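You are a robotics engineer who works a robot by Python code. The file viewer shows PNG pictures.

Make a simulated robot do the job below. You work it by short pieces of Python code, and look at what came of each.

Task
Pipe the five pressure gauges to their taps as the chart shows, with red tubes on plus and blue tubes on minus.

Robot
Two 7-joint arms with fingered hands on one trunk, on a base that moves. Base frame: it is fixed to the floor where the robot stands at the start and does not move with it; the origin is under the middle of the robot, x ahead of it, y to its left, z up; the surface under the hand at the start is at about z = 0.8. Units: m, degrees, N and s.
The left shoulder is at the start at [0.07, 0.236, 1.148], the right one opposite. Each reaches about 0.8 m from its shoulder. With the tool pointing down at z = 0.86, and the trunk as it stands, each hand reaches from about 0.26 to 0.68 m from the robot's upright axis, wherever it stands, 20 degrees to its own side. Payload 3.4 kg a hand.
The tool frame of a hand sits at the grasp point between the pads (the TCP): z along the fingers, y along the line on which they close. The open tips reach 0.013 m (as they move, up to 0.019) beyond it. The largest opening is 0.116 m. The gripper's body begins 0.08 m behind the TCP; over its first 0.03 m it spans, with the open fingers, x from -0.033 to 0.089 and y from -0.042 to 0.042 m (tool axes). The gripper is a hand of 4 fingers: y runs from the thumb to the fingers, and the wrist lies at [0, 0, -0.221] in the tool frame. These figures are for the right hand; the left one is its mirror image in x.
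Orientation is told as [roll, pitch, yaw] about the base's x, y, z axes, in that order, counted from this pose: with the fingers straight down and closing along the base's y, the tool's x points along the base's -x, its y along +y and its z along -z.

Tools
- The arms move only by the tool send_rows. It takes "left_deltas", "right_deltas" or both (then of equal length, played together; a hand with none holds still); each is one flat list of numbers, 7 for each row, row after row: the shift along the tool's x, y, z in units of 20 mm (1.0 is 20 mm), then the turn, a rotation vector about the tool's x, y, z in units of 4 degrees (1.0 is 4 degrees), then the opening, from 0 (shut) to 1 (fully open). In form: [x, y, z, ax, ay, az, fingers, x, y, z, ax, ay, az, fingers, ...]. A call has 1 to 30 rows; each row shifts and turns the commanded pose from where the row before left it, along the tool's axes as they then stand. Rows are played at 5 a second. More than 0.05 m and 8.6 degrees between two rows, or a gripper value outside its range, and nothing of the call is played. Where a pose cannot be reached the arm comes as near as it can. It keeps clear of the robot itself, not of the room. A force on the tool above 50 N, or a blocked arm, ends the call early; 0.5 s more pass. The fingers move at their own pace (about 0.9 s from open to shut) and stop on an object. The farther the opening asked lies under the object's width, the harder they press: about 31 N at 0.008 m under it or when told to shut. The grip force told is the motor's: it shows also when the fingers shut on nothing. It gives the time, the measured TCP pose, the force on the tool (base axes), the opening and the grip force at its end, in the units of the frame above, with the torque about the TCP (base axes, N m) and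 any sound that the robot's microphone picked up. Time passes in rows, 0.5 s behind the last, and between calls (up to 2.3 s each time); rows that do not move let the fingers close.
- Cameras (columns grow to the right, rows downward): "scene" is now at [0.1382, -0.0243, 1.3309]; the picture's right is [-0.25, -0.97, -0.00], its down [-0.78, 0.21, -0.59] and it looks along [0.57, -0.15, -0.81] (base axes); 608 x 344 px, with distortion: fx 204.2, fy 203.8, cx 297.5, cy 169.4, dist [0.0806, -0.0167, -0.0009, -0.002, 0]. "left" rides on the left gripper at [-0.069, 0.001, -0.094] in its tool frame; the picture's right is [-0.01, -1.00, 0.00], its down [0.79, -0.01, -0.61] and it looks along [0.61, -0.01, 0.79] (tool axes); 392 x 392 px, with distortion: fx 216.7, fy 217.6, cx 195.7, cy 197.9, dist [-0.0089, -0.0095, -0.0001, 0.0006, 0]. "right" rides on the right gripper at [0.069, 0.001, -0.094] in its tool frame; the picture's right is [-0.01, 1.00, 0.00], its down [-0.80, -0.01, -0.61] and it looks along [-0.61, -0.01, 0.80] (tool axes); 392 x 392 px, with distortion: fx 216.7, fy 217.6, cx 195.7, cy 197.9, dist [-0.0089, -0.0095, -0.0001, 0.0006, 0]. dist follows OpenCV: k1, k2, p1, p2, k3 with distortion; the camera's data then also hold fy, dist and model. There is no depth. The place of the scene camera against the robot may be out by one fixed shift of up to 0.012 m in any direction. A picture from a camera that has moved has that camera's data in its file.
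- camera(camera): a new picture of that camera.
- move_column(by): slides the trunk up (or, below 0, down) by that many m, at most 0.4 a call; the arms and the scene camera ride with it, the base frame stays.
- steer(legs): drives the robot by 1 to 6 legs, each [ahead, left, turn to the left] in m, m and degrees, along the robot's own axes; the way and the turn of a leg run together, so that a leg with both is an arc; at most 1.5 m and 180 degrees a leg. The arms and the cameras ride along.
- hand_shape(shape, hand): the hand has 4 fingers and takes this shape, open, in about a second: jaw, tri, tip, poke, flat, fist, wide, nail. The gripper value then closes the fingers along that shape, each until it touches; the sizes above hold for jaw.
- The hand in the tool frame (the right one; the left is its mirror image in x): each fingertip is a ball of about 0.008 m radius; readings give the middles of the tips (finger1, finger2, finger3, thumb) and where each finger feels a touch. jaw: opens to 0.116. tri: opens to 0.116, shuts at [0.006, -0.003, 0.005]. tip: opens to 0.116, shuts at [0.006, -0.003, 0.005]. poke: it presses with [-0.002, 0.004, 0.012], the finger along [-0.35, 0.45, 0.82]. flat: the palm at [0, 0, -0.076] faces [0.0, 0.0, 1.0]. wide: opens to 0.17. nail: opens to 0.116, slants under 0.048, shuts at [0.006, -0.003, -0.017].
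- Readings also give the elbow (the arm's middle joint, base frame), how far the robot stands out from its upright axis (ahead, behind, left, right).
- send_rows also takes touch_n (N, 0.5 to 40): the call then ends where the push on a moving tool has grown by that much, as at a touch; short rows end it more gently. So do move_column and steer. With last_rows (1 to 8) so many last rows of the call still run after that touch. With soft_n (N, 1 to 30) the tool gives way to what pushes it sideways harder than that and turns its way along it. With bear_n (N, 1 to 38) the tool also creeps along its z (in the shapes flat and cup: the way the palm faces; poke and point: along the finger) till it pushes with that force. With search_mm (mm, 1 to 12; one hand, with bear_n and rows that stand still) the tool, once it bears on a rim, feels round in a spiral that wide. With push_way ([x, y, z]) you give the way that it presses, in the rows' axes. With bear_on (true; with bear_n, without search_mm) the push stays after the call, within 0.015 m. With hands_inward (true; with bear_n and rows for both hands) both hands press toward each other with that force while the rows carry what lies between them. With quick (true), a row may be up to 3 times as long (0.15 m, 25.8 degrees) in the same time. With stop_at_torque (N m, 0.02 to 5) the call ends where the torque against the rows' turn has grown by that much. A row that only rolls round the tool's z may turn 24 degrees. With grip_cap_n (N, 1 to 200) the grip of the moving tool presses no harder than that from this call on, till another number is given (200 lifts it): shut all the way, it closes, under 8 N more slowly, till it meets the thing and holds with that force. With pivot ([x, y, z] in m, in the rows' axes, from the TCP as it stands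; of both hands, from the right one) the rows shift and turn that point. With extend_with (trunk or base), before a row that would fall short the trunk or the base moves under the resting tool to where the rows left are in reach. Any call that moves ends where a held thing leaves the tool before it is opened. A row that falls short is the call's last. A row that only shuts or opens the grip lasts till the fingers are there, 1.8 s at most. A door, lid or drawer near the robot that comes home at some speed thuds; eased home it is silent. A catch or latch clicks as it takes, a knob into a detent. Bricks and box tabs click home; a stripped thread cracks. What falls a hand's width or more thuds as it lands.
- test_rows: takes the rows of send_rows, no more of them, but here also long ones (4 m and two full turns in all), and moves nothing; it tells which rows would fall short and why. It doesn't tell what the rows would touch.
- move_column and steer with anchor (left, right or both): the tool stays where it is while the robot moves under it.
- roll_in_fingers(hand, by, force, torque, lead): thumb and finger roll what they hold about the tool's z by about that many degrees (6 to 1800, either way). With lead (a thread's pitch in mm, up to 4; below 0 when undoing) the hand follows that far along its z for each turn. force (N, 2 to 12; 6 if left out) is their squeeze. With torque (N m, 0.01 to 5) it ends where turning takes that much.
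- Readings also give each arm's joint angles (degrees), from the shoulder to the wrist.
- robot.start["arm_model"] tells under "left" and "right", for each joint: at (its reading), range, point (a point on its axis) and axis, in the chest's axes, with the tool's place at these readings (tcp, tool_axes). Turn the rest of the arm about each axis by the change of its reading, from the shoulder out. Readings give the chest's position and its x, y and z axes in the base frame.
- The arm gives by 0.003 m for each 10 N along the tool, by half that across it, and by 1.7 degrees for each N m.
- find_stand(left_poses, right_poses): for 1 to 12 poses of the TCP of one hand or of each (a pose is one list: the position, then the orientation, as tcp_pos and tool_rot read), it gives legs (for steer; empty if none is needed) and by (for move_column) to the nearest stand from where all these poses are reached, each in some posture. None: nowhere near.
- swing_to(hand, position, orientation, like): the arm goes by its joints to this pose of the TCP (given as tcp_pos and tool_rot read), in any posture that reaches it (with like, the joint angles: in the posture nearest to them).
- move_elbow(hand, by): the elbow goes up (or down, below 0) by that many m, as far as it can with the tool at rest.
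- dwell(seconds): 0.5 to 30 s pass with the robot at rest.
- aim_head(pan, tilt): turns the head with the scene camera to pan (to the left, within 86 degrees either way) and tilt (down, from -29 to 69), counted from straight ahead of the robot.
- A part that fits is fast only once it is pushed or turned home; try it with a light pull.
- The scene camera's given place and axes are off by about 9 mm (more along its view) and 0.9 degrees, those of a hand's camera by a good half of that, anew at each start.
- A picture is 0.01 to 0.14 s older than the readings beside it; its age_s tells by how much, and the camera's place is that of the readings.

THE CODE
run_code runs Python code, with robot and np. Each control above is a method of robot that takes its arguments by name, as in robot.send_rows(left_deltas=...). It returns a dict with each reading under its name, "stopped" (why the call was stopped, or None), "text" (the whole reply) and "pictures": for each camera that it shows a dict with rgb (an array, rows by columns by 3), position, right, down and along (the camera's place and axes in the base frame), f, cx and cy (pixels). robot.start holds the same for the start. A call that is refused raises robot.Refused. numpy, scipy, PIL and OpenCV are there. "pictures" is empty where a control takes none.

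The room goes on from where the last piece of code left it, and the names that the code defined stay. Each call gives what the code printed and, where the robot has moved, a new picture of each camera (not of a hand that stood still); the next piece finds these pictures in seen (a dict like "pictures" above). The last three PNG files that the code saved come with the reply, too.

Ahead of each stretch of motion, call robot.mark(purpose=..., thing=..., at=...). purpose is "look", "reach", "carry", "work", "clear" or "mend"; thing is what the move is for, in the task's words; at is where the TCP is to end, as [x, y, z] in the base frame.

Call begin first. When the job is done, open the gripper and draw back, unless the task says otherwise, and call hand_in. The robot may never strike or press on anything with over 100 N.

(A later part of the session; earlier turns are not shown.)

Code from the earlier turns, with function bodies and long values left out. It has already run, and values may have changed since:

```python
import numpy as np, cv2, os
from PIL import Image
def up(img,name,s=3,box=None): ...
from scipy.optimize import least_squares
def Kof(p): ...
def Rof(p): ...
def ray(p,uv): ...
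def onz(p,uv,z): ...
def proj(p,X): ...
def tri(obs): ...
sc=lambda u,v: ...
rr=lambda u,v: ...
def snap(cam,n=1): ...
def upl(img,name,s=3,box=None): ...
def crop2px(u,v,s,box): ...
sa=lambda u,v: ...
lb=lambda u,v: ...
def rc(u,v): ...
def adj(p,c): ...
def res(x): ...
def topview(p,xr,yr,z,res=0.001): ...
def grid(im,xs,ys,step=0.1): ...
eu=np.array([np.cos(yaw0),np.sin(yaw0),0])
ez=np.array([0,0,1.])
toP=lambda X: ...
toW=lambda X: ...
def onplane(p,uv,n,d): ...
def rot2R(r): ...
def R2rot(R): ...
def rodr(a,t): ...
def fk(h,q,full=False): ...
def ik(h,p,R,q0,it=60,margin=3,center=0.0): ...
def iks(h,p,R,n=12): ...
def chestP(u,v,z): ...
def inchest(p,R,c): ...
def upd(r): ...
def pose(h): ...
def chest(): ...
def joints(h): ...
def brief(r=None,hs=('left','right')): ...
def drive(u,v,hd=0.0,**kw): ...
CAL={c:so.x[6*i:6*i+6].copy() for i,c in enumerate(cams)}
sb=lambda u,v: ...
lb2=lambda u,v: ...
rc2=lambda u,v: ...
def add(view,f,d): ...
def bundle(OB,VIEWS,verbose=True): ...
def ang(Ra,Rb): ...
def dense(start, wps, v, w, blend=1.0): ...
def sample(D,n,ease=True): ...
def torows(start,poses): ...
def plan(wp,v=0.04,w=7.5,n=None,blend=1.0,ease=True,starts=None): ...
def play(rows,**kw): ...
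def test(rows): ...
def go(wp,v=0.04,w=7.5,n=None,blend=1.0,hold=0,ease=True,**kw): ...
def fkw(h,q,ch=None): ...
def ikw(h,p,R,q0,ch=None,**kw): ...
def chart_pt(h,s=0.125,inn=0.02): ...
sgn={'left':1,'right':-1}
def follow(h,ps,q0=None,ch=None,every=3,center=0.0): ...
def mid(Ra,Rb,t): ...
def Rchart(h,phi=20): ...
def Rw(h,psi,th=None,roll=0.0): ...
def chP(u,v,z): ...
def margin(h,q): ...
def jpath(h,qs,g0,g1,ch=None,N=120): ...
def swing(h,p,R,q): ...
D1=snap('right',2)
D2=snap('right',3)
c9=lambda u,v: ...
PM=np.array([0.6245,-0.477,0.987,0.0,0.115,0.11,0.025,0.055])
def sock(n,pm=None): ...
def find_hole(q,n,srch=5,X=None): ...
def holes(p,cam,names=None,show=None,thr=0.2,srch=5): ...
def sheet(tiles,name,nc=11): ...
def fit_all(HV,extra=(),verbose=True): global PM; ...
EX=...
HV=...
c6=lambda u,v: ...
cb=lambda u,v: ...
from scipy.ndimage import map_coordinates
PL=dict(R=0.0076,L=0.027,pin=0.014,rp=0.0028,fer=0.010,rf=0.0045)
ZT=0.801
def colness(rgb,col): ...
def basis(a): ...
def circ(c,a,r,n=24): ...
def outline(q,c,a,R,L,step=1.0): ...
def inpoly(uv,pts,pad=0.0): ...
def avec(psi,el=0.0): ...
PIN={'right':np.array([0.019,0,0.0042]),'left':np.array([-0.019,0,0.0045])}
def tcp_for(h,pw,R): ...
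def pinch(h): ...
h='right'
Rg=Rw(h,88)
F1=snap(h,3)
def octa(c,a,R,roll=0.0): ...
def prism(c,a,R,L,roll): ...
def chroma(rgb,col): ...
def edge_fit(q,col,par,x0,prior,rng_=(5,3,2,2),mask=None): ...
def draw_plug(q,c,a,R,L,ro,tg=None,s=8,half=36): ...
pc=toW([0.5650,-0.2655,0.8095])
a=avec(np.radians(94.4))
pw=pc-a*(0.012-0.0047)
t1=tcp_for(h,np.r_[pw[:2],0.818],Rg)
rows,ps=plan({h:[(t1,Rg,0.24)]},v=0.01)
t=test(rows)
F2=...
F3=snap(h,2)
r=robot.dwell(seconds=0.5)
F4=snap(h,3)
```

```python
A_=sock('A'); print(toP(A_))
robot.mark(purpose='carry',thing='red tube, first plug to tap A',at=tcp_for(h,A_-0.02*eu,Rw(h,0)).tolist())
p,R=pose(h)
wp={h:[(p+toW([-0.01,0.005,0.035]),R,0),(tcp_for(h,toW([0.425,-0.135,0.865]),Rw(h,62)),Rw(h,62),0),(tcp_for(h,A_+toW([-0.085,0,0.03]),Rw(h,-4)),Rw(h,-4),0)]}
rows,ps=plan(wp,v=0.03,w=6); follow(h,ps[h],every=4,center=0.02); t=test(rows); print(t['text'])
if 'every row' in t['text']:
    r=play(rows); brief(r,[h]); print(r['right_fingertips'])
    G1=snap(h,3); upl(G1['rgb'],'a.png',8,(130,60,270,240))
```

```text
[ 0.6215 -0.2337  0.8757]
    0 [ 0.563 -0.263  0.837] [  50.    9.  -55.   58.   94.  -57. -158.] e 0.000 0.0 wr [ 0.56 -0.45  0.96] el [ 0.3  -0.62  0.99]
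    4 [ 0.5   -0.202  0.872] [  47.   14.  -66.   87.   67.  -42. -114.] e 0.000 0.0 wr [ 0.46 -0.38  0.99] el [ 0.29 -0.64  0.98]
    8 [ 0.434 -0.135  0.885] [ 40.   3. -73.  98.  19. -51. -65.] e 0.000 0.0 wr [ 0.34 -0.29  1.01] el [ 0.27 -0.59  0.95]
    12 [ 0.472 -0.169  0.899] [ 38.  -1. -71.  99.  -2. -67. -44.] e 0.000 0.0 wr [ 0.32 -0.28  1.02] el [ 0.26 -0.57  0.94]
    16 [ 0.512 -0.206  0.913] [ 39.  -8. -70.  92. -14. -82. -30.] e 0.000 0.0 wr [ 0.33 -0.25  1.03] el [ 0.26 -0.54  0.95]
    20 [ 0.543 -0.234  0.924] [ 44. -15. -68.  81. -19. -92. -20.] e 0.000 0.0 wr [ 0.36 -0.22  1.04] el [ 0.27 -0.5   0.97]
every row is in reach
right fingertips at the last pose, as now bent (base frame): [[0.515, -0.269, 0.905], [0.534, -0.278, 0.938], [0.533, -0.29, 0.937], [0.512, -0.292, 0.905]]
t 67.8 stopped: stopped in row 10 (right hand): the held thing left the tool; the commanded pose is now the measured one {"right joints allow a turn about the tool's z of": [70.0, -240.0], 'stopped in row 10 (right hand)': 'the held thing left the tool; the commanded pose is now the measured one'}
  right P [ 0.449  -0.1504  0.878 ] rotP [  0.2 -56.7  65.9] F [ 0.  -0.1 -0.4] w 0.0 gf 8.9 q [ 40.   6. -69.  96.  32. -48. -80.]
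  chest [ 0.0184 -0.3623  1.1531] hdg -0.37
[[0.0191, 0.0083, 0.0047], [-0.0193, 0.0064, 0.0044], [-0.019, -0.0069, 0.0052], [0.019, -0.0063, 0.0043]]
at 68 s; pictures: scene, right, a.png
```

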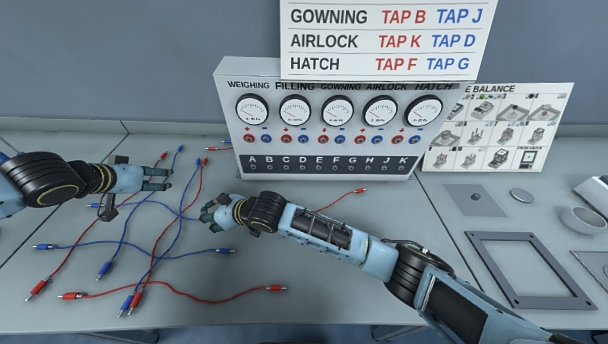

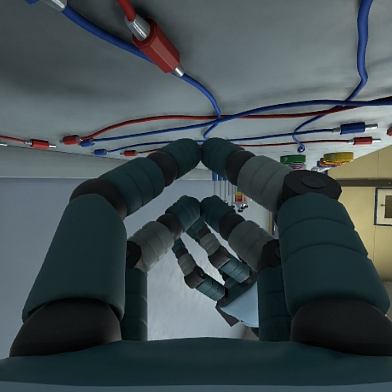

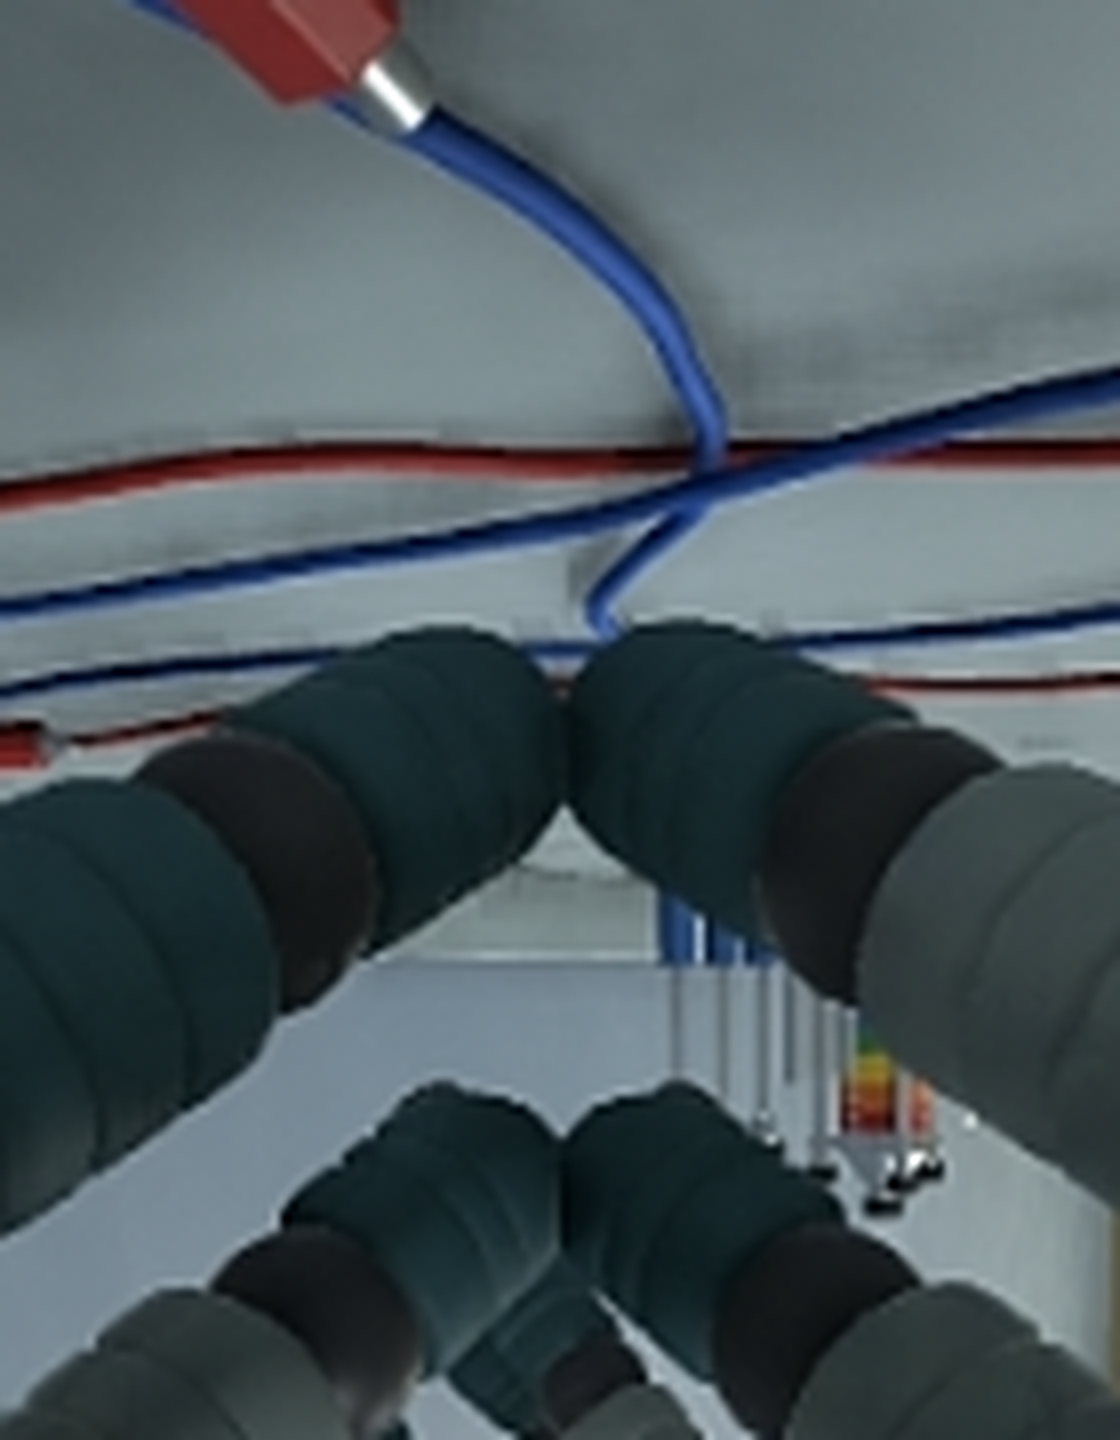

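```python
def edges_for(q,col,c,a,R,L,ro,tg):
    uv=proj(q,prism(c,a,R,L,ro)); idx=cv2.convexHull(uv.astype(np.float32),returnPoints=False)[:,0]; E=list(zip(idx,np.roll(idx,-1))); out=[]
    for p_ in tg:
        best=None
        for i,j in E:
            d=uv[j]-uv[i]; l2=d@d
            if l2<0.25: continue
            t=np.clip((p_-uv[i])@d/l2,0,1); e=np.linalg.norm(uv[i]+t*d-p_)
            if best is None or e<best[0]: best=(e,i,j,t,d[1]/np.sqrt(l2),-d[0]/np.sqrt(l2))
        if best[0]<0.8: out.append(best[1:]+tuple(p_))
    return np.array(out)
def edge_res(q,E,c,a,R,L,ro):
    u=proj(q,prism(c,a,R,L,ro)); I=E[:,0].astype(int);J=E[:,1].astype(int);t=E[:,2:3]
    return ((u[I]*(1-t)+u[J]*t-E[:,5:7])*E[:,3:5]).sum(1)
ims=[]; PE=[]
for nm,p_,z,v0 in(('D1',D1,0.807,-0.2572),('D2',D2,0.807,-0.262),('F1',F1,0.807,-0.2592),('F2',F2,0.8075,-0.262),('F3',F3,0.8075,-0.262)):
    q=adj(p_,CAL[h]); par=lambda x:(toW([x[0],x[1],x[3]]),avec(x[2]),0.0064,0.025,0.0)
    x,tg,rms,fr=edge_fit(q,'red',par,[0.5655,v0,np.radians(94.4),z],lambda y:[(y[2]-np.radians(94.4))/0.02,(y[3]-z)/0.003,(y[1]-v0)/0.01],rng_=(6,4,3,2,2)); print(nm,x,round(rms,2),round(fr,2),len(tg))
    ims.append(draw_plug(q,*par(x),tg,s=7,half=25)); PE.append((p_,edges_for(q,'red',*par(x),tg)))
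Image.fromarray(np.hstack(ims)).save('a.png')
```

```text
D1 [ 0.5608 -0.2662  1.6486  0.8133] 0.17 0.77 43
D2 [ 0.5659 -0.2622  1.65    0.8071] 0.09 0.8 90
F1 [ 0.5649 -0.2621  1.6443  0.8083] 0.08 0.7 88
F2 [ 0.5651 -0.2591  1.6508  0.8079] 0.09 0.66 63
F3 [ 0.566  -0.2598  1.6312  0.8102] 0.67 0.54 50
at 68 s; pictures: a.png
```

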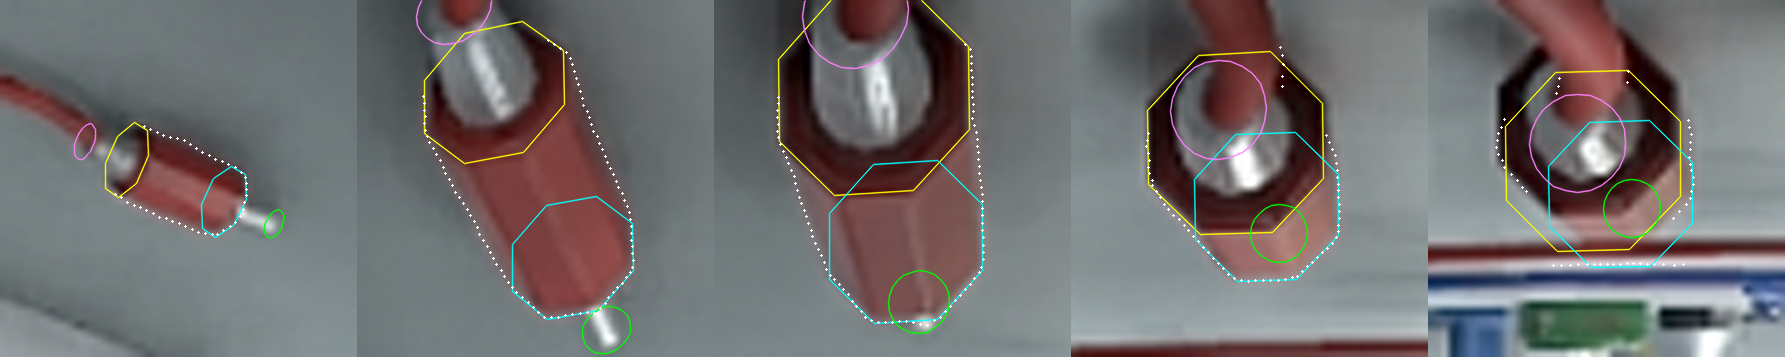

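```python
PLG=[dict(x=[0.5655,-0.261,np.radians(94.4)],views=[('right',p_,E) for p_,E in PE[:4]])]
def fit_all(HV,extra=(),PLG=(),verbose=True):
    global PM,ZT
    hc=['right','left']; vid={}
    for c,p,o in HV: vid.setdefault(id(p),len(vid))
    for g in PLG:
        for c,p,E in g['views']: vid.setdefault(id(p),len(vid))
    nv=len(vid); o0=23+3*len(PLG)
    def cam(x,c,p): return adj(p,x[8+6*hc.index(c):][:6]+x[o0+6*vid[id(p)]:][:6])
    def res(x):
        pm=x[:8]; r=[]
        for c,p,o in HV:
            if o: r+=list(((proj(cam(x,c,p),[sock(n,pm) for n in o])-np.array(list(o.values())))/0.25).ravel())
        for c,p,Xs,uvs,sg in extra: r+=list(((proj(adj(p,x[8+6*hc.index(c):][:6]),Xs)-uvs)/sg).ravel())
        for k,g in enumerate(PLG):
            y=x[23+3*k:26+3*k]
            for c,p,E in g['views']: r+=list(edge_res(cam(x,c,p),E,toW([y[0],y[1],x[20]+x[21]]),avec(y[2]),x[21],x[22],0.0)/0.5)
        r+=[(pm[5]-0.11)/0.0003,(pm[6]-0.025)/0.0003,(pm[7]-0.055)/0.0002,(x[20]-0.8008)/0.0006,(x[21]-0.0064)/0.001,(x[22]-0.025)/0.003]
        for i in range(2): r+=list(x[8+6*i:11+6*i]/0.004)+list(x[11+6*i:14+6*i]/np.radians(.5))
        e=x[o0:].reshape(-1,6); r+=list((e[:,:3]/0.0004).ravel())+list((e[:,3:]/np.radians(.12)).ravel())
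        return np.array(r)
    s=least_squares(res,np.r_[PM,CAL['right'],CAL['left'],ZT,PL['R'],PL['L'],np.ravel([g['x'] for g in PLG]),np.zeros(6*nv)],loss='soft_l1',x_scale=0.001)
    PM=s.x[:8].copy(); CAL['right']=s.x[8:14].copy(); CAL['left']=s.x[14:20].copy(); ZT=s.x[20]; PL['R']=s.x[21]; PL['L']=s.x[22]
    for k,g in enumerate(PLG): g['x']=s.x[23+3*k:26+3*k].copy()
    if verbose:
        print('cost',round(s.cost,1),len(s.fun),'PM',PM,np.degrees(PM[3]).round(2),'ZT,R,L',s.x[20:23])
        for c in hc: print(c,CAL[c][:3],np.degrees(CAL[c][3:]))
        e=s.x[o0:].reshape(-1,6); print('view sd',e[:,:3].std(0),np.degrees(e[:,3:].std(0)),[g['x'] for g in PLG])
    return s
s=fit_all(HV,EX,PLG)
for c,p,Xs,uvs,sg in EX: print(c,(proj(adj(p,CAL[c]),Xs)-uvs).round(1).tolist())
G2=snap('scene',3); upl(G2['rgb'],'a.png',5,(150,100,450,320)); upl(G1['rgb'],'b.png',5,(0,0,300,170))
```

```text
cost 38.8 469 PM [ 0.6229 -0.4818  0.9907  0.006   0.1152  0.1101  0.025   0.0551] 0.34 ZT,R,L [0.8012 0.0065 0.0252]
right [-0.0001  0.0039 -0.0013] [-0.1688 -0.1032  0.2261]
left [-0.0005  0.0004 -0.0057] [-0.3064  0.1986 -0.0783]
view sd [0.0003 0.0002 0.0001] [0.1034 0.0662 0.0445] [array([ 0.5653, -0.2604,  1.6455])]
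right [[-0.1, -0.1], [-0.1, 1.3], [-0.3, 0.8], [0.5, -0.3]]
left [[0.2, -1.0], [-1.5, 0.3], [1.5, 0.4], [-0.5, -1.6]]
at 68 s; pictures: a.png, b.png
```

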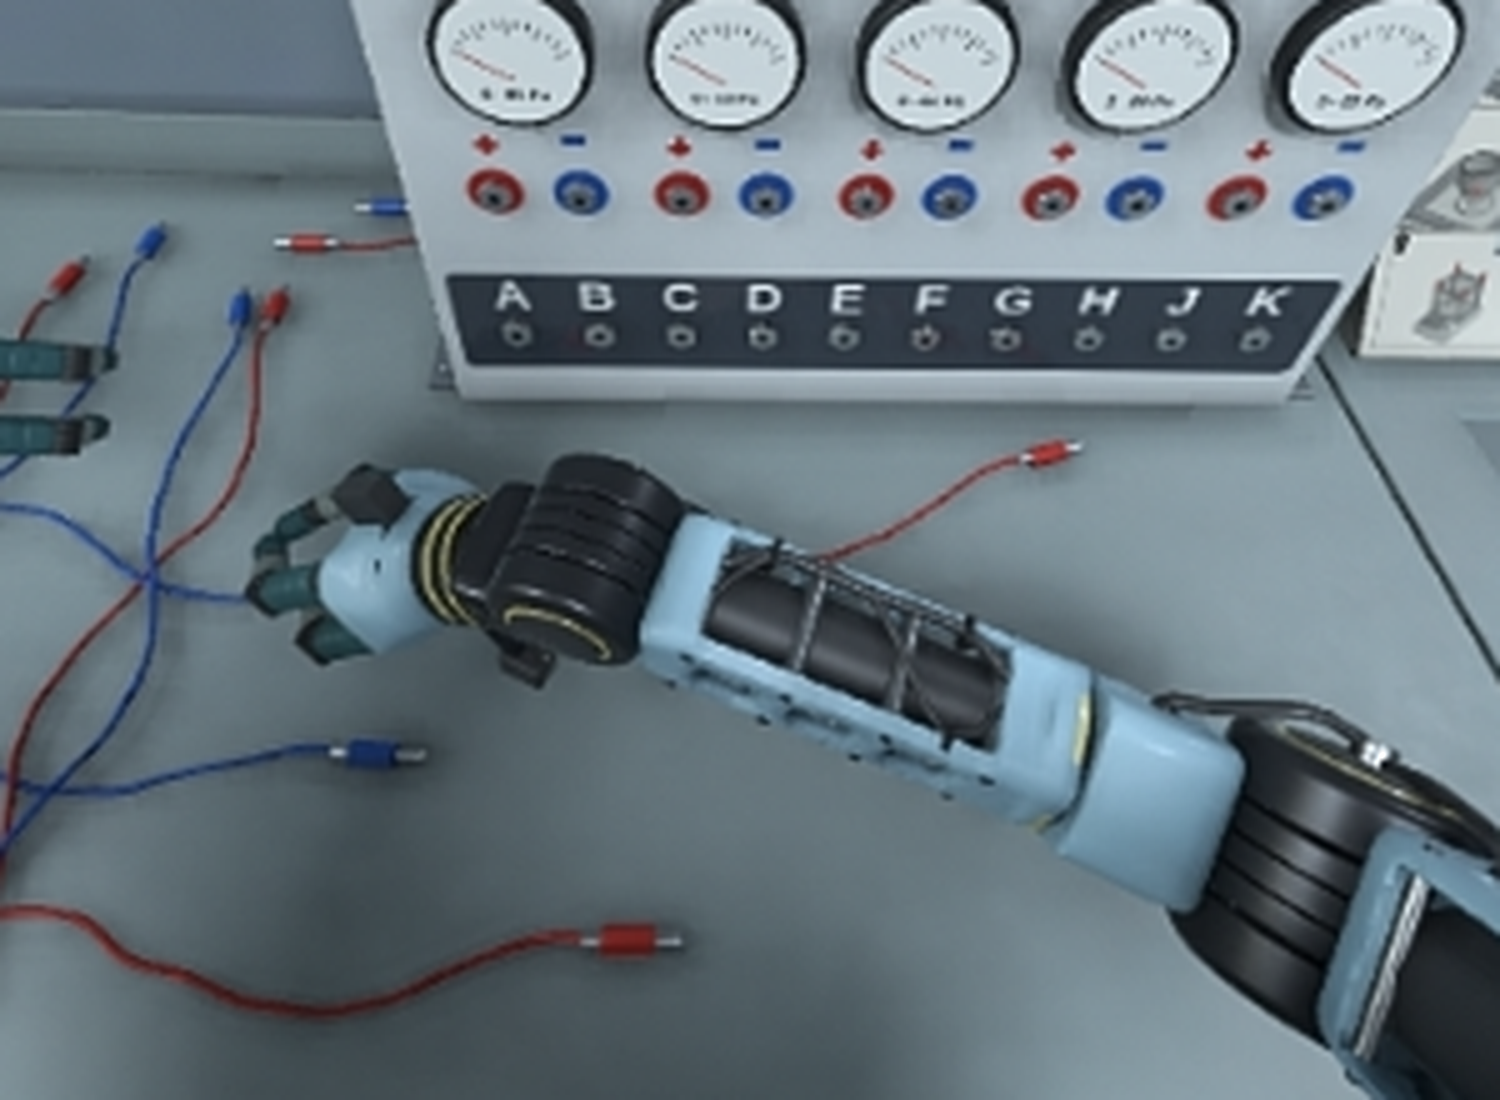

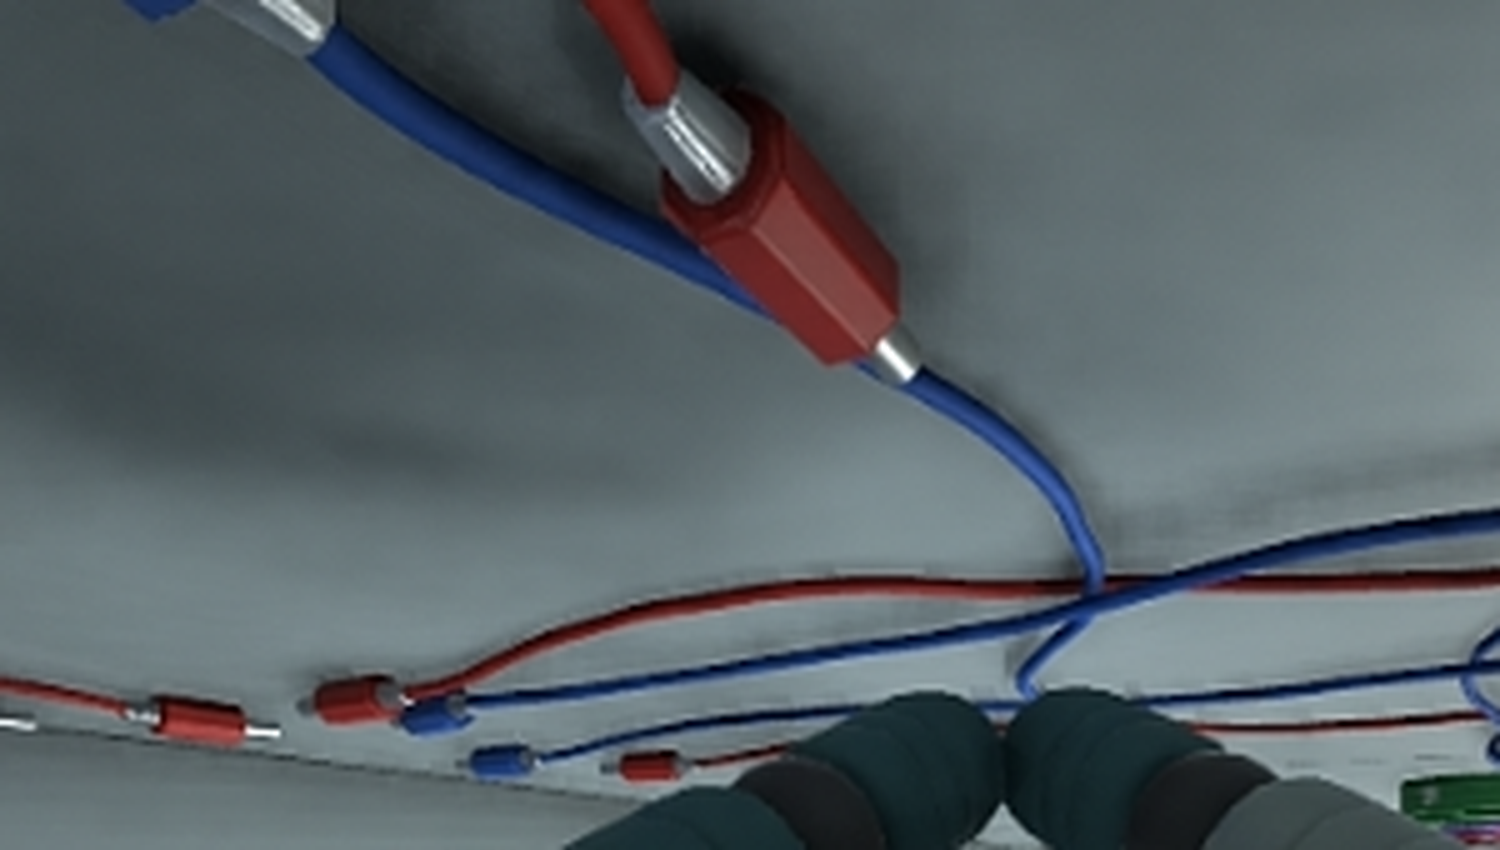

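```python
def self_ok(h,q):
    p,R,ax,pt=fk(h,q,True); el=pt[3]; wr=pt[5]; s=sgn[h]
    ps=np.r_[np.linspace(pt[2],el,4)[2:],np.linspace(el,wr,6)[1:]]
    d=np.maximum(np.abs(ps-[0.03,0,-0.03])-[0.14,0.13,0.13],0)
    return np.linalg.norm(d,axis=1).min()-0.05
def best(h,pw,R,ch,seeds=([20,50,-35,100,35,-50,-50],[45,10,-70,80,40,-60,-80],[10,80,-25,110,60,-50,-60])):
    b=None
    for q0 in seeds:
        q,e,a=ikw(h,tcp_for(h,pw,R),R,q0,ch,center=0.15,it=50)
        if e<0.002 and a<0.5 and q[5]<0:
            el=fkw(h,q,ch)[2][3]
            m=min(margin(h,q),-q[5]-12,self_ok(h,q)*500+5,(el[2]-0.87)*400,(q[3]-15))
            if b is None or m>b[0]: b=(m,q)
    return b
h='right'
for ub,zc in((0.02,1.15),(0.0,1.10),(0.05,1.2)):
    print('base',ub,zc,'  columns: pinch v minus base v'); dvs=np.arange(-0.55,0.36,0.1); print(' '*22,' '.join('%5.2f'%d for d in dvs))
    for u,z,psi in((0.60,0.876,0),(0.60,0.99,0),(0.53,0.99,0),(0.55,0.81,70),(0.42,0.81,90),(0.30,0.81,90),(0.42,0.81,45),(0.42,0.81,-60),(0.42,0.81,-90),(0.72,0.81,0),(0.78,0.81,0)):
        row=[]
        for dv in dvs:
            b=best(h,toW([u,dv,z]),Rw(h,psi),chP(ub,0,zc)); row.append('    .' if b is None else '%5d'%b[0])
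        print('%5.2f %5.2f %5d     '%(u,z,psi),' '.join(row))
```

```text
base 0.02 1.15   columns: pinch v minus base v
                       -0.55 -0.45 -0.35 -0.25 -0.15 -0.05  0.05  0.15  0.25  0.35
 0.60  0.88     0         10    13    29    29    31    32    25     5     .     .
 0.60  0.99     0         20    24    27    22    25    25    23     7     .     .
 0.53  0.99     0          9     5    12     6     9    14    11     8     .     .
 0.55  0.81    70          .     .     .     5    17    31    26    21    12     .
 0.42  0.81    90          .     .     .     .     6    18    32    31    22     .
 0.30  0.81    90          .     .     .     .     4    13    17    26    26     2
 0.42  0.81    45          .     3     .     .     5    13    21    15    11     .
 0.42  0.81   -60         27    19    12     2     5    -2     .     .     .     .
 0.42  0.81   -90         11     4     3     3     .     .     .     .     .     .
 0.72  0.81     0          .    12    19    27    34    29     6     .     .     .
 0.78  0.81     0          .     .    11    18    22    -3     .     .     .     .
base 0.0 1.1   columns: pinch v minus base v
                       -0.55 -0.45 -0.35 -0.25 -0.15 -0.05  0.05  0.15  0.25  0.35
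 0.60  0.88     0         21    21    34    30    29    24    25     5     .     .
 0.60  0.99     0         40    38    32    27    30    24    23     6     .     .
 0.53  0.99     0         18    16    16    11    14    14    11     9     .     .
 0.55  0.81    70          .     .     .    11    23    25    28    27    12     .
 0.42  0.81    90          .     .     .     3    12    24    21    23    22     .
 0.30  0.81    90          .     .     .     .    12     9    13    19    19     7
 0.42  0.81    45          .     3     6     .     9     9     9     4    13     .
 0.42  0.81   -60         25    16   -10   -17   -12     .     .     .     .     .
 0.42  0.81   -90          7   -13   -12    -6     .     .     .     .     .     .
 0.72  0.81     0          .    19    25    31    30    29     6     .     .     .
 0.78  0.81     0          .     .    16    22    25     .     .     .     .     .
base 0.05 1.2   columns: pinch v minus base v
                       -0.55 -0.45 -0.35 -0.25 -0.15 -0.05  0.05  0.15  0.25  0.35
 0.60  0.88     0          2     6    24    28    30    39    25     3     .     .
 0.60  0.99     0          3    10    22    17    20    26    23     8     .     .
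 0.53  0.99     0          .     3     7     .     5    16    15     8     .     .
 0.55  0.81    70          .     .     .     .    11    25    19    14    10     .
 0.42  0.81    90          .     .     .     .     .    12    27    24    20     .
 0.30  0.81    90          .     .     .     .     .    16    19    21    22    -5
 0.42  0.81    45          .     .     .     .     0    17    25    29    13     .
 0.42  0.81   -60         30    23    21    17    12     1     .     .     .     .
 0.42  0.81   -90         17     9    12     5     .     .     .     .     .     .
 0.72  0.81     0          .     3    14    23    31    29     8     .     .     .
 0.78  0.81     0          .     .     6    15    20    10     .     .     .     .
at 68 s; pictures: none, as the robot has not moved
```

```python
q=adj(G1,CAL['right']); c5=lambda u,v:crop2px(u,v,5,(0,0))
for uv in[(320,42),(400,110),(500,170),(600,222),(700,272),(770,308),(925,385),(1000,440),(1060,495),(1095,565)]: print(toP(onz(q,c5(*uv),ZT+0.0025)).round(4))
def fit_table(p,cam,col,uv,psi,free=False):
    q=adj(p,CAL[cam]); zc=ZT+PL['R']; c0=toP(onz(q,uv,zc))
    par=lambda x:(toW([x[0],x[1],zc+x[3]]),avec(x[2],x[4]),PL['R'],PL['L'],x[5])
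    sg=(0.002,0.1,0.3) if free else (0.0002,0.005,0.1)
    x,tg,rms,fr=edge_fit(q,col,par,[c0[0],c0[1],np.radians(psi),0,0,0],lambda y:[y[3]/sg[0],y[4]/sg[1],y[5]/sg[2]],rng_=(7,5,3,2,2))
    return x,par(x),tg,rms,fr,q
x,m,tg,rms,fr,q=fit_table(G1,'right','red',c5(785,230),90,True); print(x,np.degrees(x[[2,4,5]]),rms,fr)
Image.fromarray(draw_plug(q,*m,tg,half=45)).save('a.png')
q=adj(G2,CAL['scene']); print([toP(onz(q,crop2px(*uv,5,(150,100)),0.8077)).round(3) for uv in[(1050,454),(1080,446),(1022,462)]])
```

```text
[ 0.4872 -0.1961  0.8037]
[ 0.4883 -0.1877  0.8037]
[ 0.4868 -0.1778  0.8037]
[ 0.484  -0.1673  0.8037]
[ 0.4805 -0.1555  0.8037]
[ 0.4778 -0.1459  0.8037]
[ 0.4699 -0.1207  0.8037]
[ 0.4676 -0.1001  0.8037]
[ 0.4669 -0.0751  0.8037]
[ 0.4736 -0.0357  0.8037]
[ 0.4636 -0.1628  1.4963  0.0009 -0.0171 -0.0164] [85.7345 -0.9793 -0.937 ] 0.11612343633546582 0.7861635220125787
[array([ 0.58 , -0.593,  0.808]), array([ 0.588, -0.616,  0.808]), array([ 0.573, -0.573,  0.808])]
at 68 s; pictures: a.png
```

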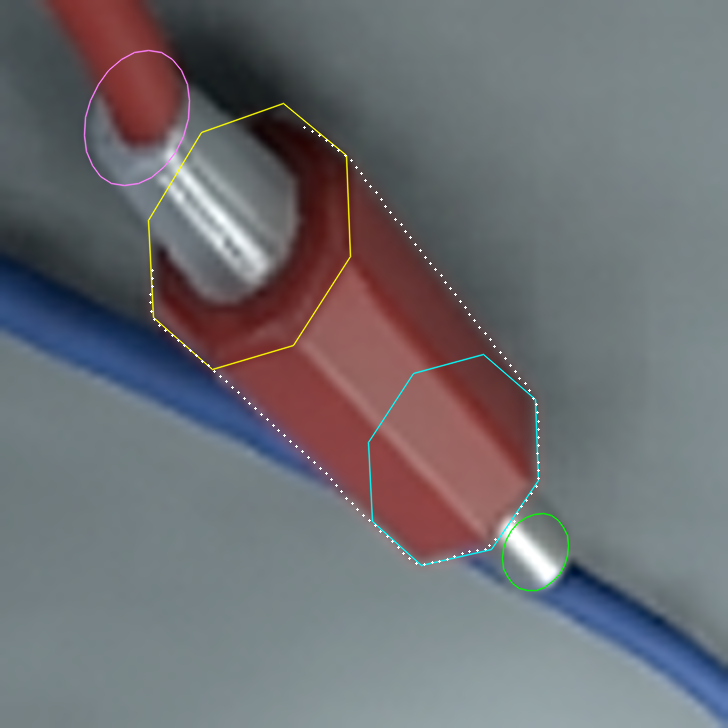

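```python
x,m,tg,rms,fr,q=fit_table(G1,'right','red',c5(785,230),86); print(x,np.degrees(x[[2,4,5]]),rms,fr)
DR=0.0055; ZB=0.8089
def gv(w): return w/0.116
def grasp_pose(h,c,a,dpsi=0.0,lat=0.0,dr=None):
    aP=toP(a); psi=np.degrees(np.arctan2(aP[1],aP[0])); R=Rw(h,psi+dpsi); a=avec(np.radians(psi))
    pw=c-a*(PL['L']/2-(dr or DR))+lat*np.cross(ez,a); pw[2]=ZB
    return tcp_for(h,pw,R),R
h='right'; tp,Rg=grasp_pose(h,m[0],m[1],lat=0.0008)
robot.mark(purpose='mend',thing='the dropped plug of the red tube',at=tp.tolist())
rows,ps=plan({h:[(tp+[0,0,0.025],Rg,gv(0.02)),(tp+[0,0,0.007],Rg,gv(0.02))]},v=0.015,w=5,blend=0.6); t=test(rows); print(t['text'])
if 'every row' in t['text']:
    r=play(rows); brief(r,[h]); print('pinch',toP(pinch(h)),toP(tp+Rg@PIN[h]),r['right_fingertips'])
    H1=snap(h,2); upl(H1['rgb'],'a.png',8,(130,70,270,210))
```

```text
[ 0.4642 -0.1618  1.5111  0.0001 -0.     -0.0195] [86.5773 -0.0001 -1.1156] 0.14551768461235903 0.7875
every row is in reach
right fingertips at the last pose, as now bent (base frame): [[0.439, -0.209, 0.815], [0.442, -0.188, 0.846], [0.456, -0.19, 0.846], [0.453, -0.212, 0.815]]
t 70.0 stopped: None {"right joints allow a turn about the tool's z of": [280.0, -40.0]}
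  right P [ 0.4626 -0.1626  0.8349] rotP [  0.5 -56.6  86.6] F [-1.2 -0.2 -0.3] w 0.0195 gf 0.0 q [  48.    8.  -72.   78.   79.  -40. -129.]
  chest [ 0.0179 -0.3617  1.1531] hdg -0.37
pinch [ 0.4621 -0.1695  0.8167] [ 0.463  -0.1689  0.8089] [[0.0192, 0.0174, 0.005], [-0.0185, 0.0179, 0.0042], [-0.0183, -0.0179, 0.0061], [0.0188, -0.0183, 0.0055]]
at 70 s; pictures: scene, right, a.png
```

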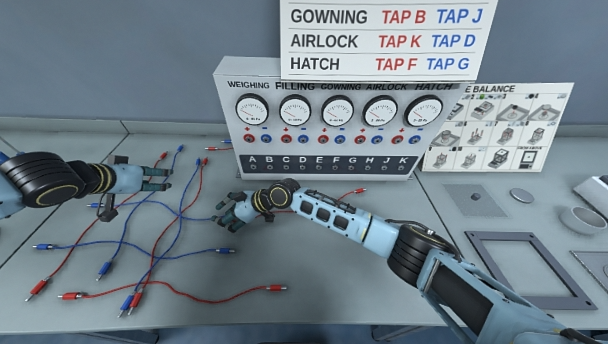

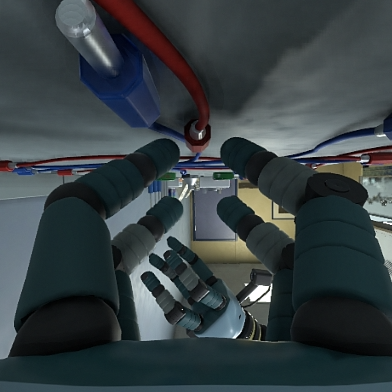

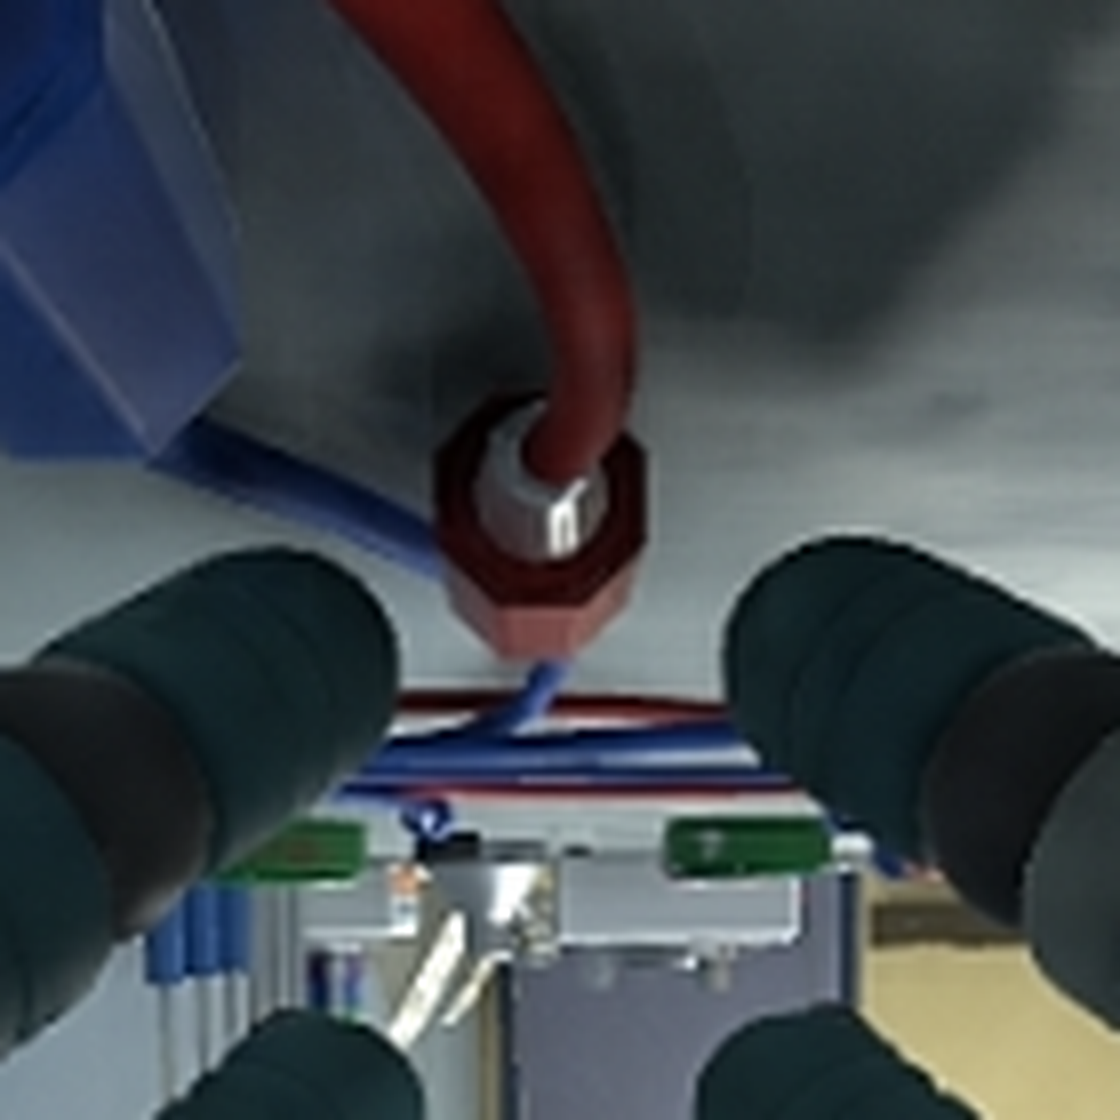

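```python
def edge_fit2(q,par,x0,prior,rng_=(4,3,2,1.5,1.2),mask=None):
    img=np.sqrt(q['rgb'].astype(np.float32))*16; x=np.array(x0,float)
    for rg in rng_:
        c,a,R,L,ro=par(x); uv=proj(q,prism(c,a,R,L,ro)); idx=cv2.convexHull(uv.astype(np.float32),returnPoints=False)[:,0]
        E={tuple(sorted((int(i),int(j)))) for i,j in zip(idx,np.roll(idx,-1))}|{tuple(sorted((i,(i+1)%8))) for i in range(8)}; O=[]
        for i,j in E:
            d=uv[j]-uv[i]; l=np.linalg.norm(d)
            if l<2: continue
            m=int(round(l)); O+=[(i,j,t,d[1]/l,-d[0]/l) for t in (np.arange(m)+.5)/m if 0.8<t*l<l-0.8]
        O=np.array(O); I=O[:,0].astype(int);J=O[:,1].astype(int);t=O[:,2:3];n=O[:,3:5]
        pts=uv[I]*(1-t)+uv[J]*t; s=np.arange(-rg-0.6,rg+0.61,0.2); G=pts[:,None]+s[None,:,None]*n[:,None]
        pr=np.stack([map_coordinates(img[...,k],[G[...,1],G[...,0]],order=3,mode='nearest',prefilter=False) for k in range(3)],-1)
        dv=np.linalg.norm(pr[:,6:]-pr[:,:-6],axis=2); sm=s[3:-3]; k=dv.argmax(1); st=dv.max(1)
        w=np.clip(dv-0.85*st[:,None],0,None)*(np.abs(sm[None]-sm[k][:,None])<1.2); off=(w*sm).sum(1)/(w.sum(1)+1e-9)
        ok=(st>18)&(k>0)&(k<len(sm)-1)
        ok&=~inpoly(proj(q,np.r_[circ(c-a*L/2,a,PL['rf']),circ(c-a*(L/2+PL['fer']),a,PL['rf']*0.75)]),pts,1.5)
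        f=q['rgb'].astype(np.float32); red=np.abs(f[...,0]-f[...,2])
        if mask is not None: ok&=~mask(pts)
        tg=pts+off[:,None]*n
        def res(y):
            u=proj(q,prism(*par(y))); return np.r_[((u[I]*(1-t)+u[J]*t-tg)*n).sum(1)[ok]/0.3,prior(y)]
        so_=least_squares(res,x,loss='cauchy',x_scale=0.01); x=so_.x
    return x,tg[ok],float(np.median(np.abs(so_.fun[:ok.sum()]))*0.3),int(ok.sum())
def fit_low(p,cam,c,a,sg=(0.003,0.002,0.0015,0.04,0.02,0.2),mask=None,ro=0.0,rng_=(4,3,2,1.5,1.2)):
    q=adj(p,CAL[cam]); aP=toP(a); psi=np.arctan2(aP[1],aP[0]); el=np.arcsin(aP[2]); a0=avec(psi); b0=np.cross(ez,a0)
    def par(x):
        aa=avec(psi+x[3],el+x[4]); return (c-a*PL['L']/2+a0*x[0]+b0*x[1]+ez*x[2]+aa*PL['L']/2,aa,PL['R'],PL['L'],ro+x[5])
    x,tg,rms,n=edge_fit2(q,par,np.zeros(6),lambda y:np.array(y)/sg,rng_=rng_,mask=mask)
    return x,par(x),tg,rms,n,q
ims=[]
x,m1,tg,rms,n,q=fit_low(H1,h,m[0],m[1]); print(x[:3],np.degrees(x[3:]),rms,n,'rear->pinch',(pinch(h)-m1[0])@m1[1]+PL['L']/2); ims.append(draw_plug(q,*m1,tg,half=28))
for p_ in(F2,F3):
    x,m2,tg,rms,n,q=fit_low(p_,h,toW([0.5653,-0.2604,0.8077]),avec(1.6455)); print(x[:3],np.degrees(x[3:]),rms,n); ims.append(draw_plug(q,*m2,tg,half=28))
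Image.fromarray(np.hstack(ims)).save('a.png')
```

```text
[0.0003 0.001  0.0004] [-0.238  -0.3259  0.6097] 0.0716687998714198 87 rear->pinch 0.004487619820093039
[ 0.0017  0.     -0.0001] [-0.3766 -0.3238  1.0368] 0.08500644473266207 94
[ 0.0005 -0.0009 -0.0002] [-0.1133  3.8316  1.5734] 0.12883825716391933 80
at 70 s; pictures: a.png
```

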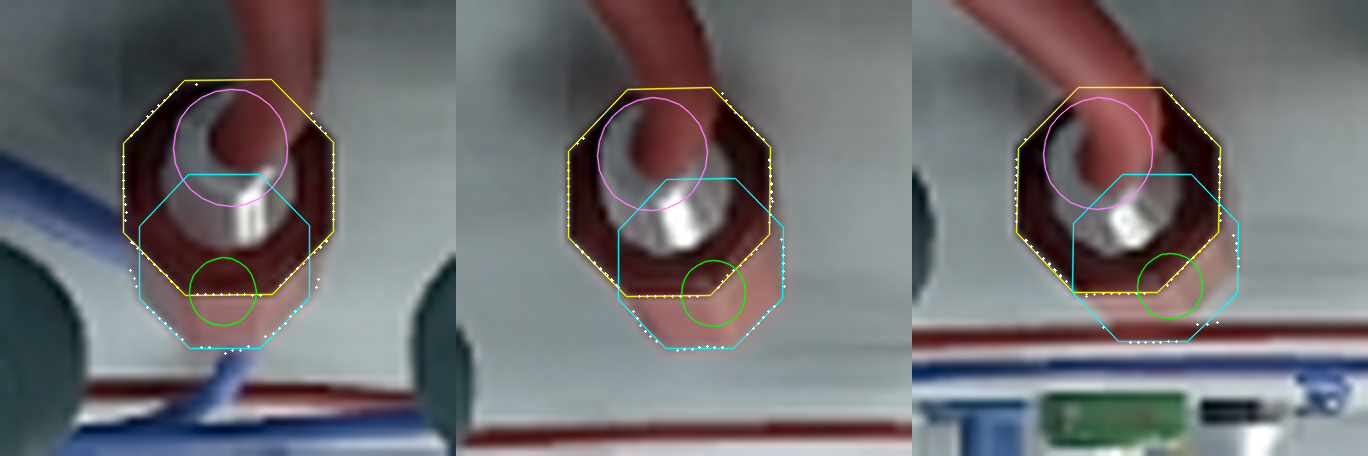

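```python
tp,Rg=grasp_pose(h,m1[0],m1[1],lat=0.0005)
r=go({h:[(tp+[0,0,-0.001],Rg,gv(0.02))]},n=4,ease=False,touch_n=3); brief(r,[h]); print('pinch',toP(pinch(h)),toP(tp+Rg@PIN[h]))
H2=snap(h,2); upl(H2['rgb'],'a.png',8,(130,100,270,200))
if pinch(h)[2]<0.8101:
    r=play({h:np.array([[0,0,0,0,0,0,0.0]]*4)},grip_cap_n=28); brief(r,[h]); print(r['right_fingertips'])
    H3=snap(h,3); upl(H3['rgb'],'b.png',8,(130,100,270,200))
```

```text
t 71.6 stopped: stopped in row 4 (right hand): the force on the tool changed by as much as was asked; the commanded pose now lies on the row's line, as far along as the tool got {"right joints allow a turn about the tool's z of": [270.0, -40.0], 'stopped in row 4 (right hand)': "the force on the tool changed by as much as was asked; the commanded pose now lies on the row's line, as far along as the tool got"}
  right P [ 0.4636 -0.1623  0.8277] rotP [ -0.5 -57.2  86.9] F [-0.7  0.3  1.2] w 0.0201 gf 0.1 q [  47.    7.  -72.   77.   79.  -39. -130.]
  chest [ 0.0178 -0.3617  1.1531] hdg -0.37
pinch [ 0.4632 -0.1691  0.8095] [ 0.4624 -0.1686  0.8089]
t 73.6 stopped: None {'left_mean force': [0.07, -0.15, -0.02], 'right_mean force': [0.51, 0.25, 4.13], 'right_touch': [[0.0208, 0.0029, 0.0058], None, None, [0.0211, -0.0052, 0.0072]], "right joints allow a turn about the tool's z of": [270.0, -40.0]}
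  right P [ 0.4647 -0.1624  0.8318] rotP [ -0.7 -57.3  87. ] F [-1.3  1.6 13.8] w 0.003 gf 27.4 q [  47.    7.  -72.   77.   79.  -39. -130.]
  chest [ 0.0166 -0.3621  1.155 ] hdg -0.36
[[0.0195, 0.0062, 0.0023], [-0.0193, 0.0053, 0.0053], [-0.0191, -0.0051, 0.0056], [0.0164, -0.0072, 0.0023]]
at 74 s; pictures: scene, right, a.png, b.png
```

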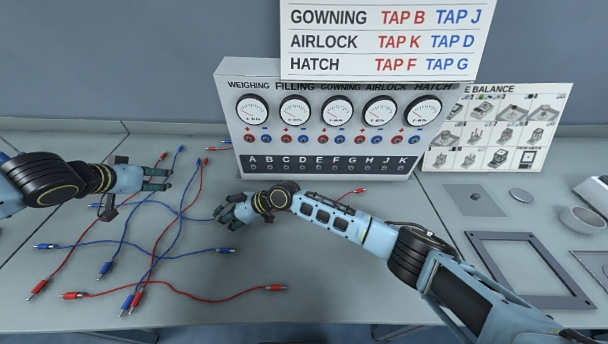

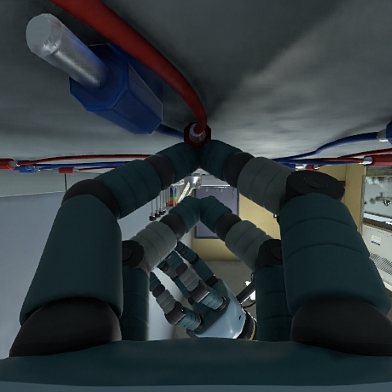

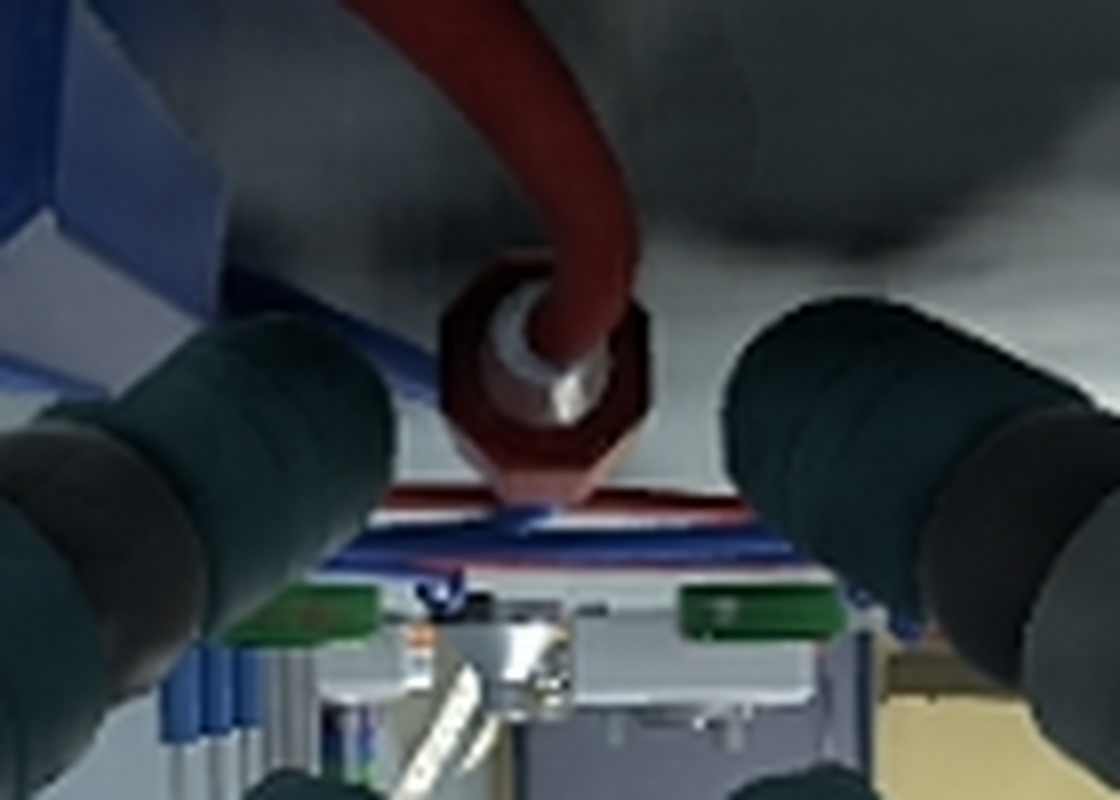

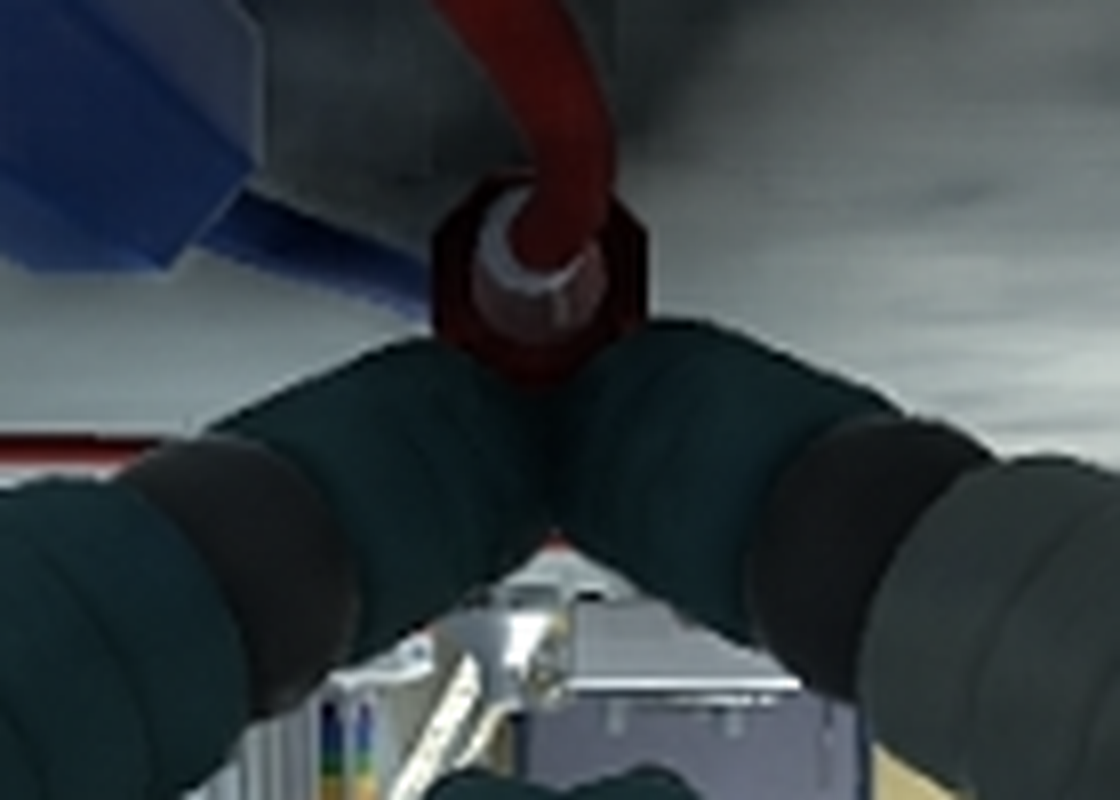

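```python
r=play({h:np.array([[0,0,0,0,0,0,gv(0.019)]]*2)}); brief(r,[h]); print('pinch',toP(pinch(h)),r['right_fingertips'])
H4=snap(h,2)
p,R=pose(h); dn=R.T@np.array([0,0,-1.])
r=play({h:np.array([[0,0,0,0,0,0,gv(0.019)]]*4)},bear_n=8,push_way=[float(v) for v in dn],bear_on=True); brief(r,[h]); print('pinch',toP(pinch(h)),r['right_fingertips'])
H5=snap(h,2)
def gam(im,g=0.65): return np.clip((im/255.)**g*255,0,255).astype(np.uint8)
upl(gam(np.vstack([H4['rgb'][120:180,130:270],H5['rgb'][120:180,130:270]])),'a.png',8)
```

```text
t 76.0 stopped: None {'left_mean force': [0.06, -0.09, -0.01], 'right_mean force': [0.05, 0.12, 1.58], "right joints allow a turn about the tool's z of": [260.0, -40.0]}
  right P [ 0.4629 -0.1643  0.8336] rotP [ -0.3 -57.1  86.7] F [-0.5 -0.2  0.2] w 0.019 gf 0.0 q [  48.    8.  -72.   78.   78.  -40. -129.]
  chest [ 0.0185 -0.3614  1.1531] hdg -0.37
pinch [ 0.4626 -0.171   0.8154] [[0.019, 0.0184, 0.0046], [-0.019, 0.0175, 0.0038], [-0.0191, -0.0179, 0.0057], [0.0183, -0.0182, 0.0053]]
t 77.2 stopped: None {'left_mean force': [-0.04, -0.17, -0.17], 'right_mean force': [0.16, 0.17, 2.47], 'right_still pressing with': 8, 'right_touch': [[0.0223, 0.0189, 0.0137], None, None, None], "right joints allow a turn about the tool's z of": [270.0, -40.0]}
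  right P [ 0.4642 -0.1618  0.8265] rotP [ -0.5 -57.3  86.8] F [0.1 0.2 9.4] w 0.0192 gf 0.0 q [  47.    7.  -72.   76.   79.  -39. -131.]
  chest [ 0.0183 -0.3613  1.1541] hdg -0.37
pinch [ 0.4639 -0.1686  0.8082] [[0.0187, 0.017, 0.0045], [-0.019, 0.0175, 0.0038], [-0.0191, -0.0179, 0.0057], [0.0183, -0.0182, 0.0053]]
at 77 s; pictures: scene, right, a.png
```

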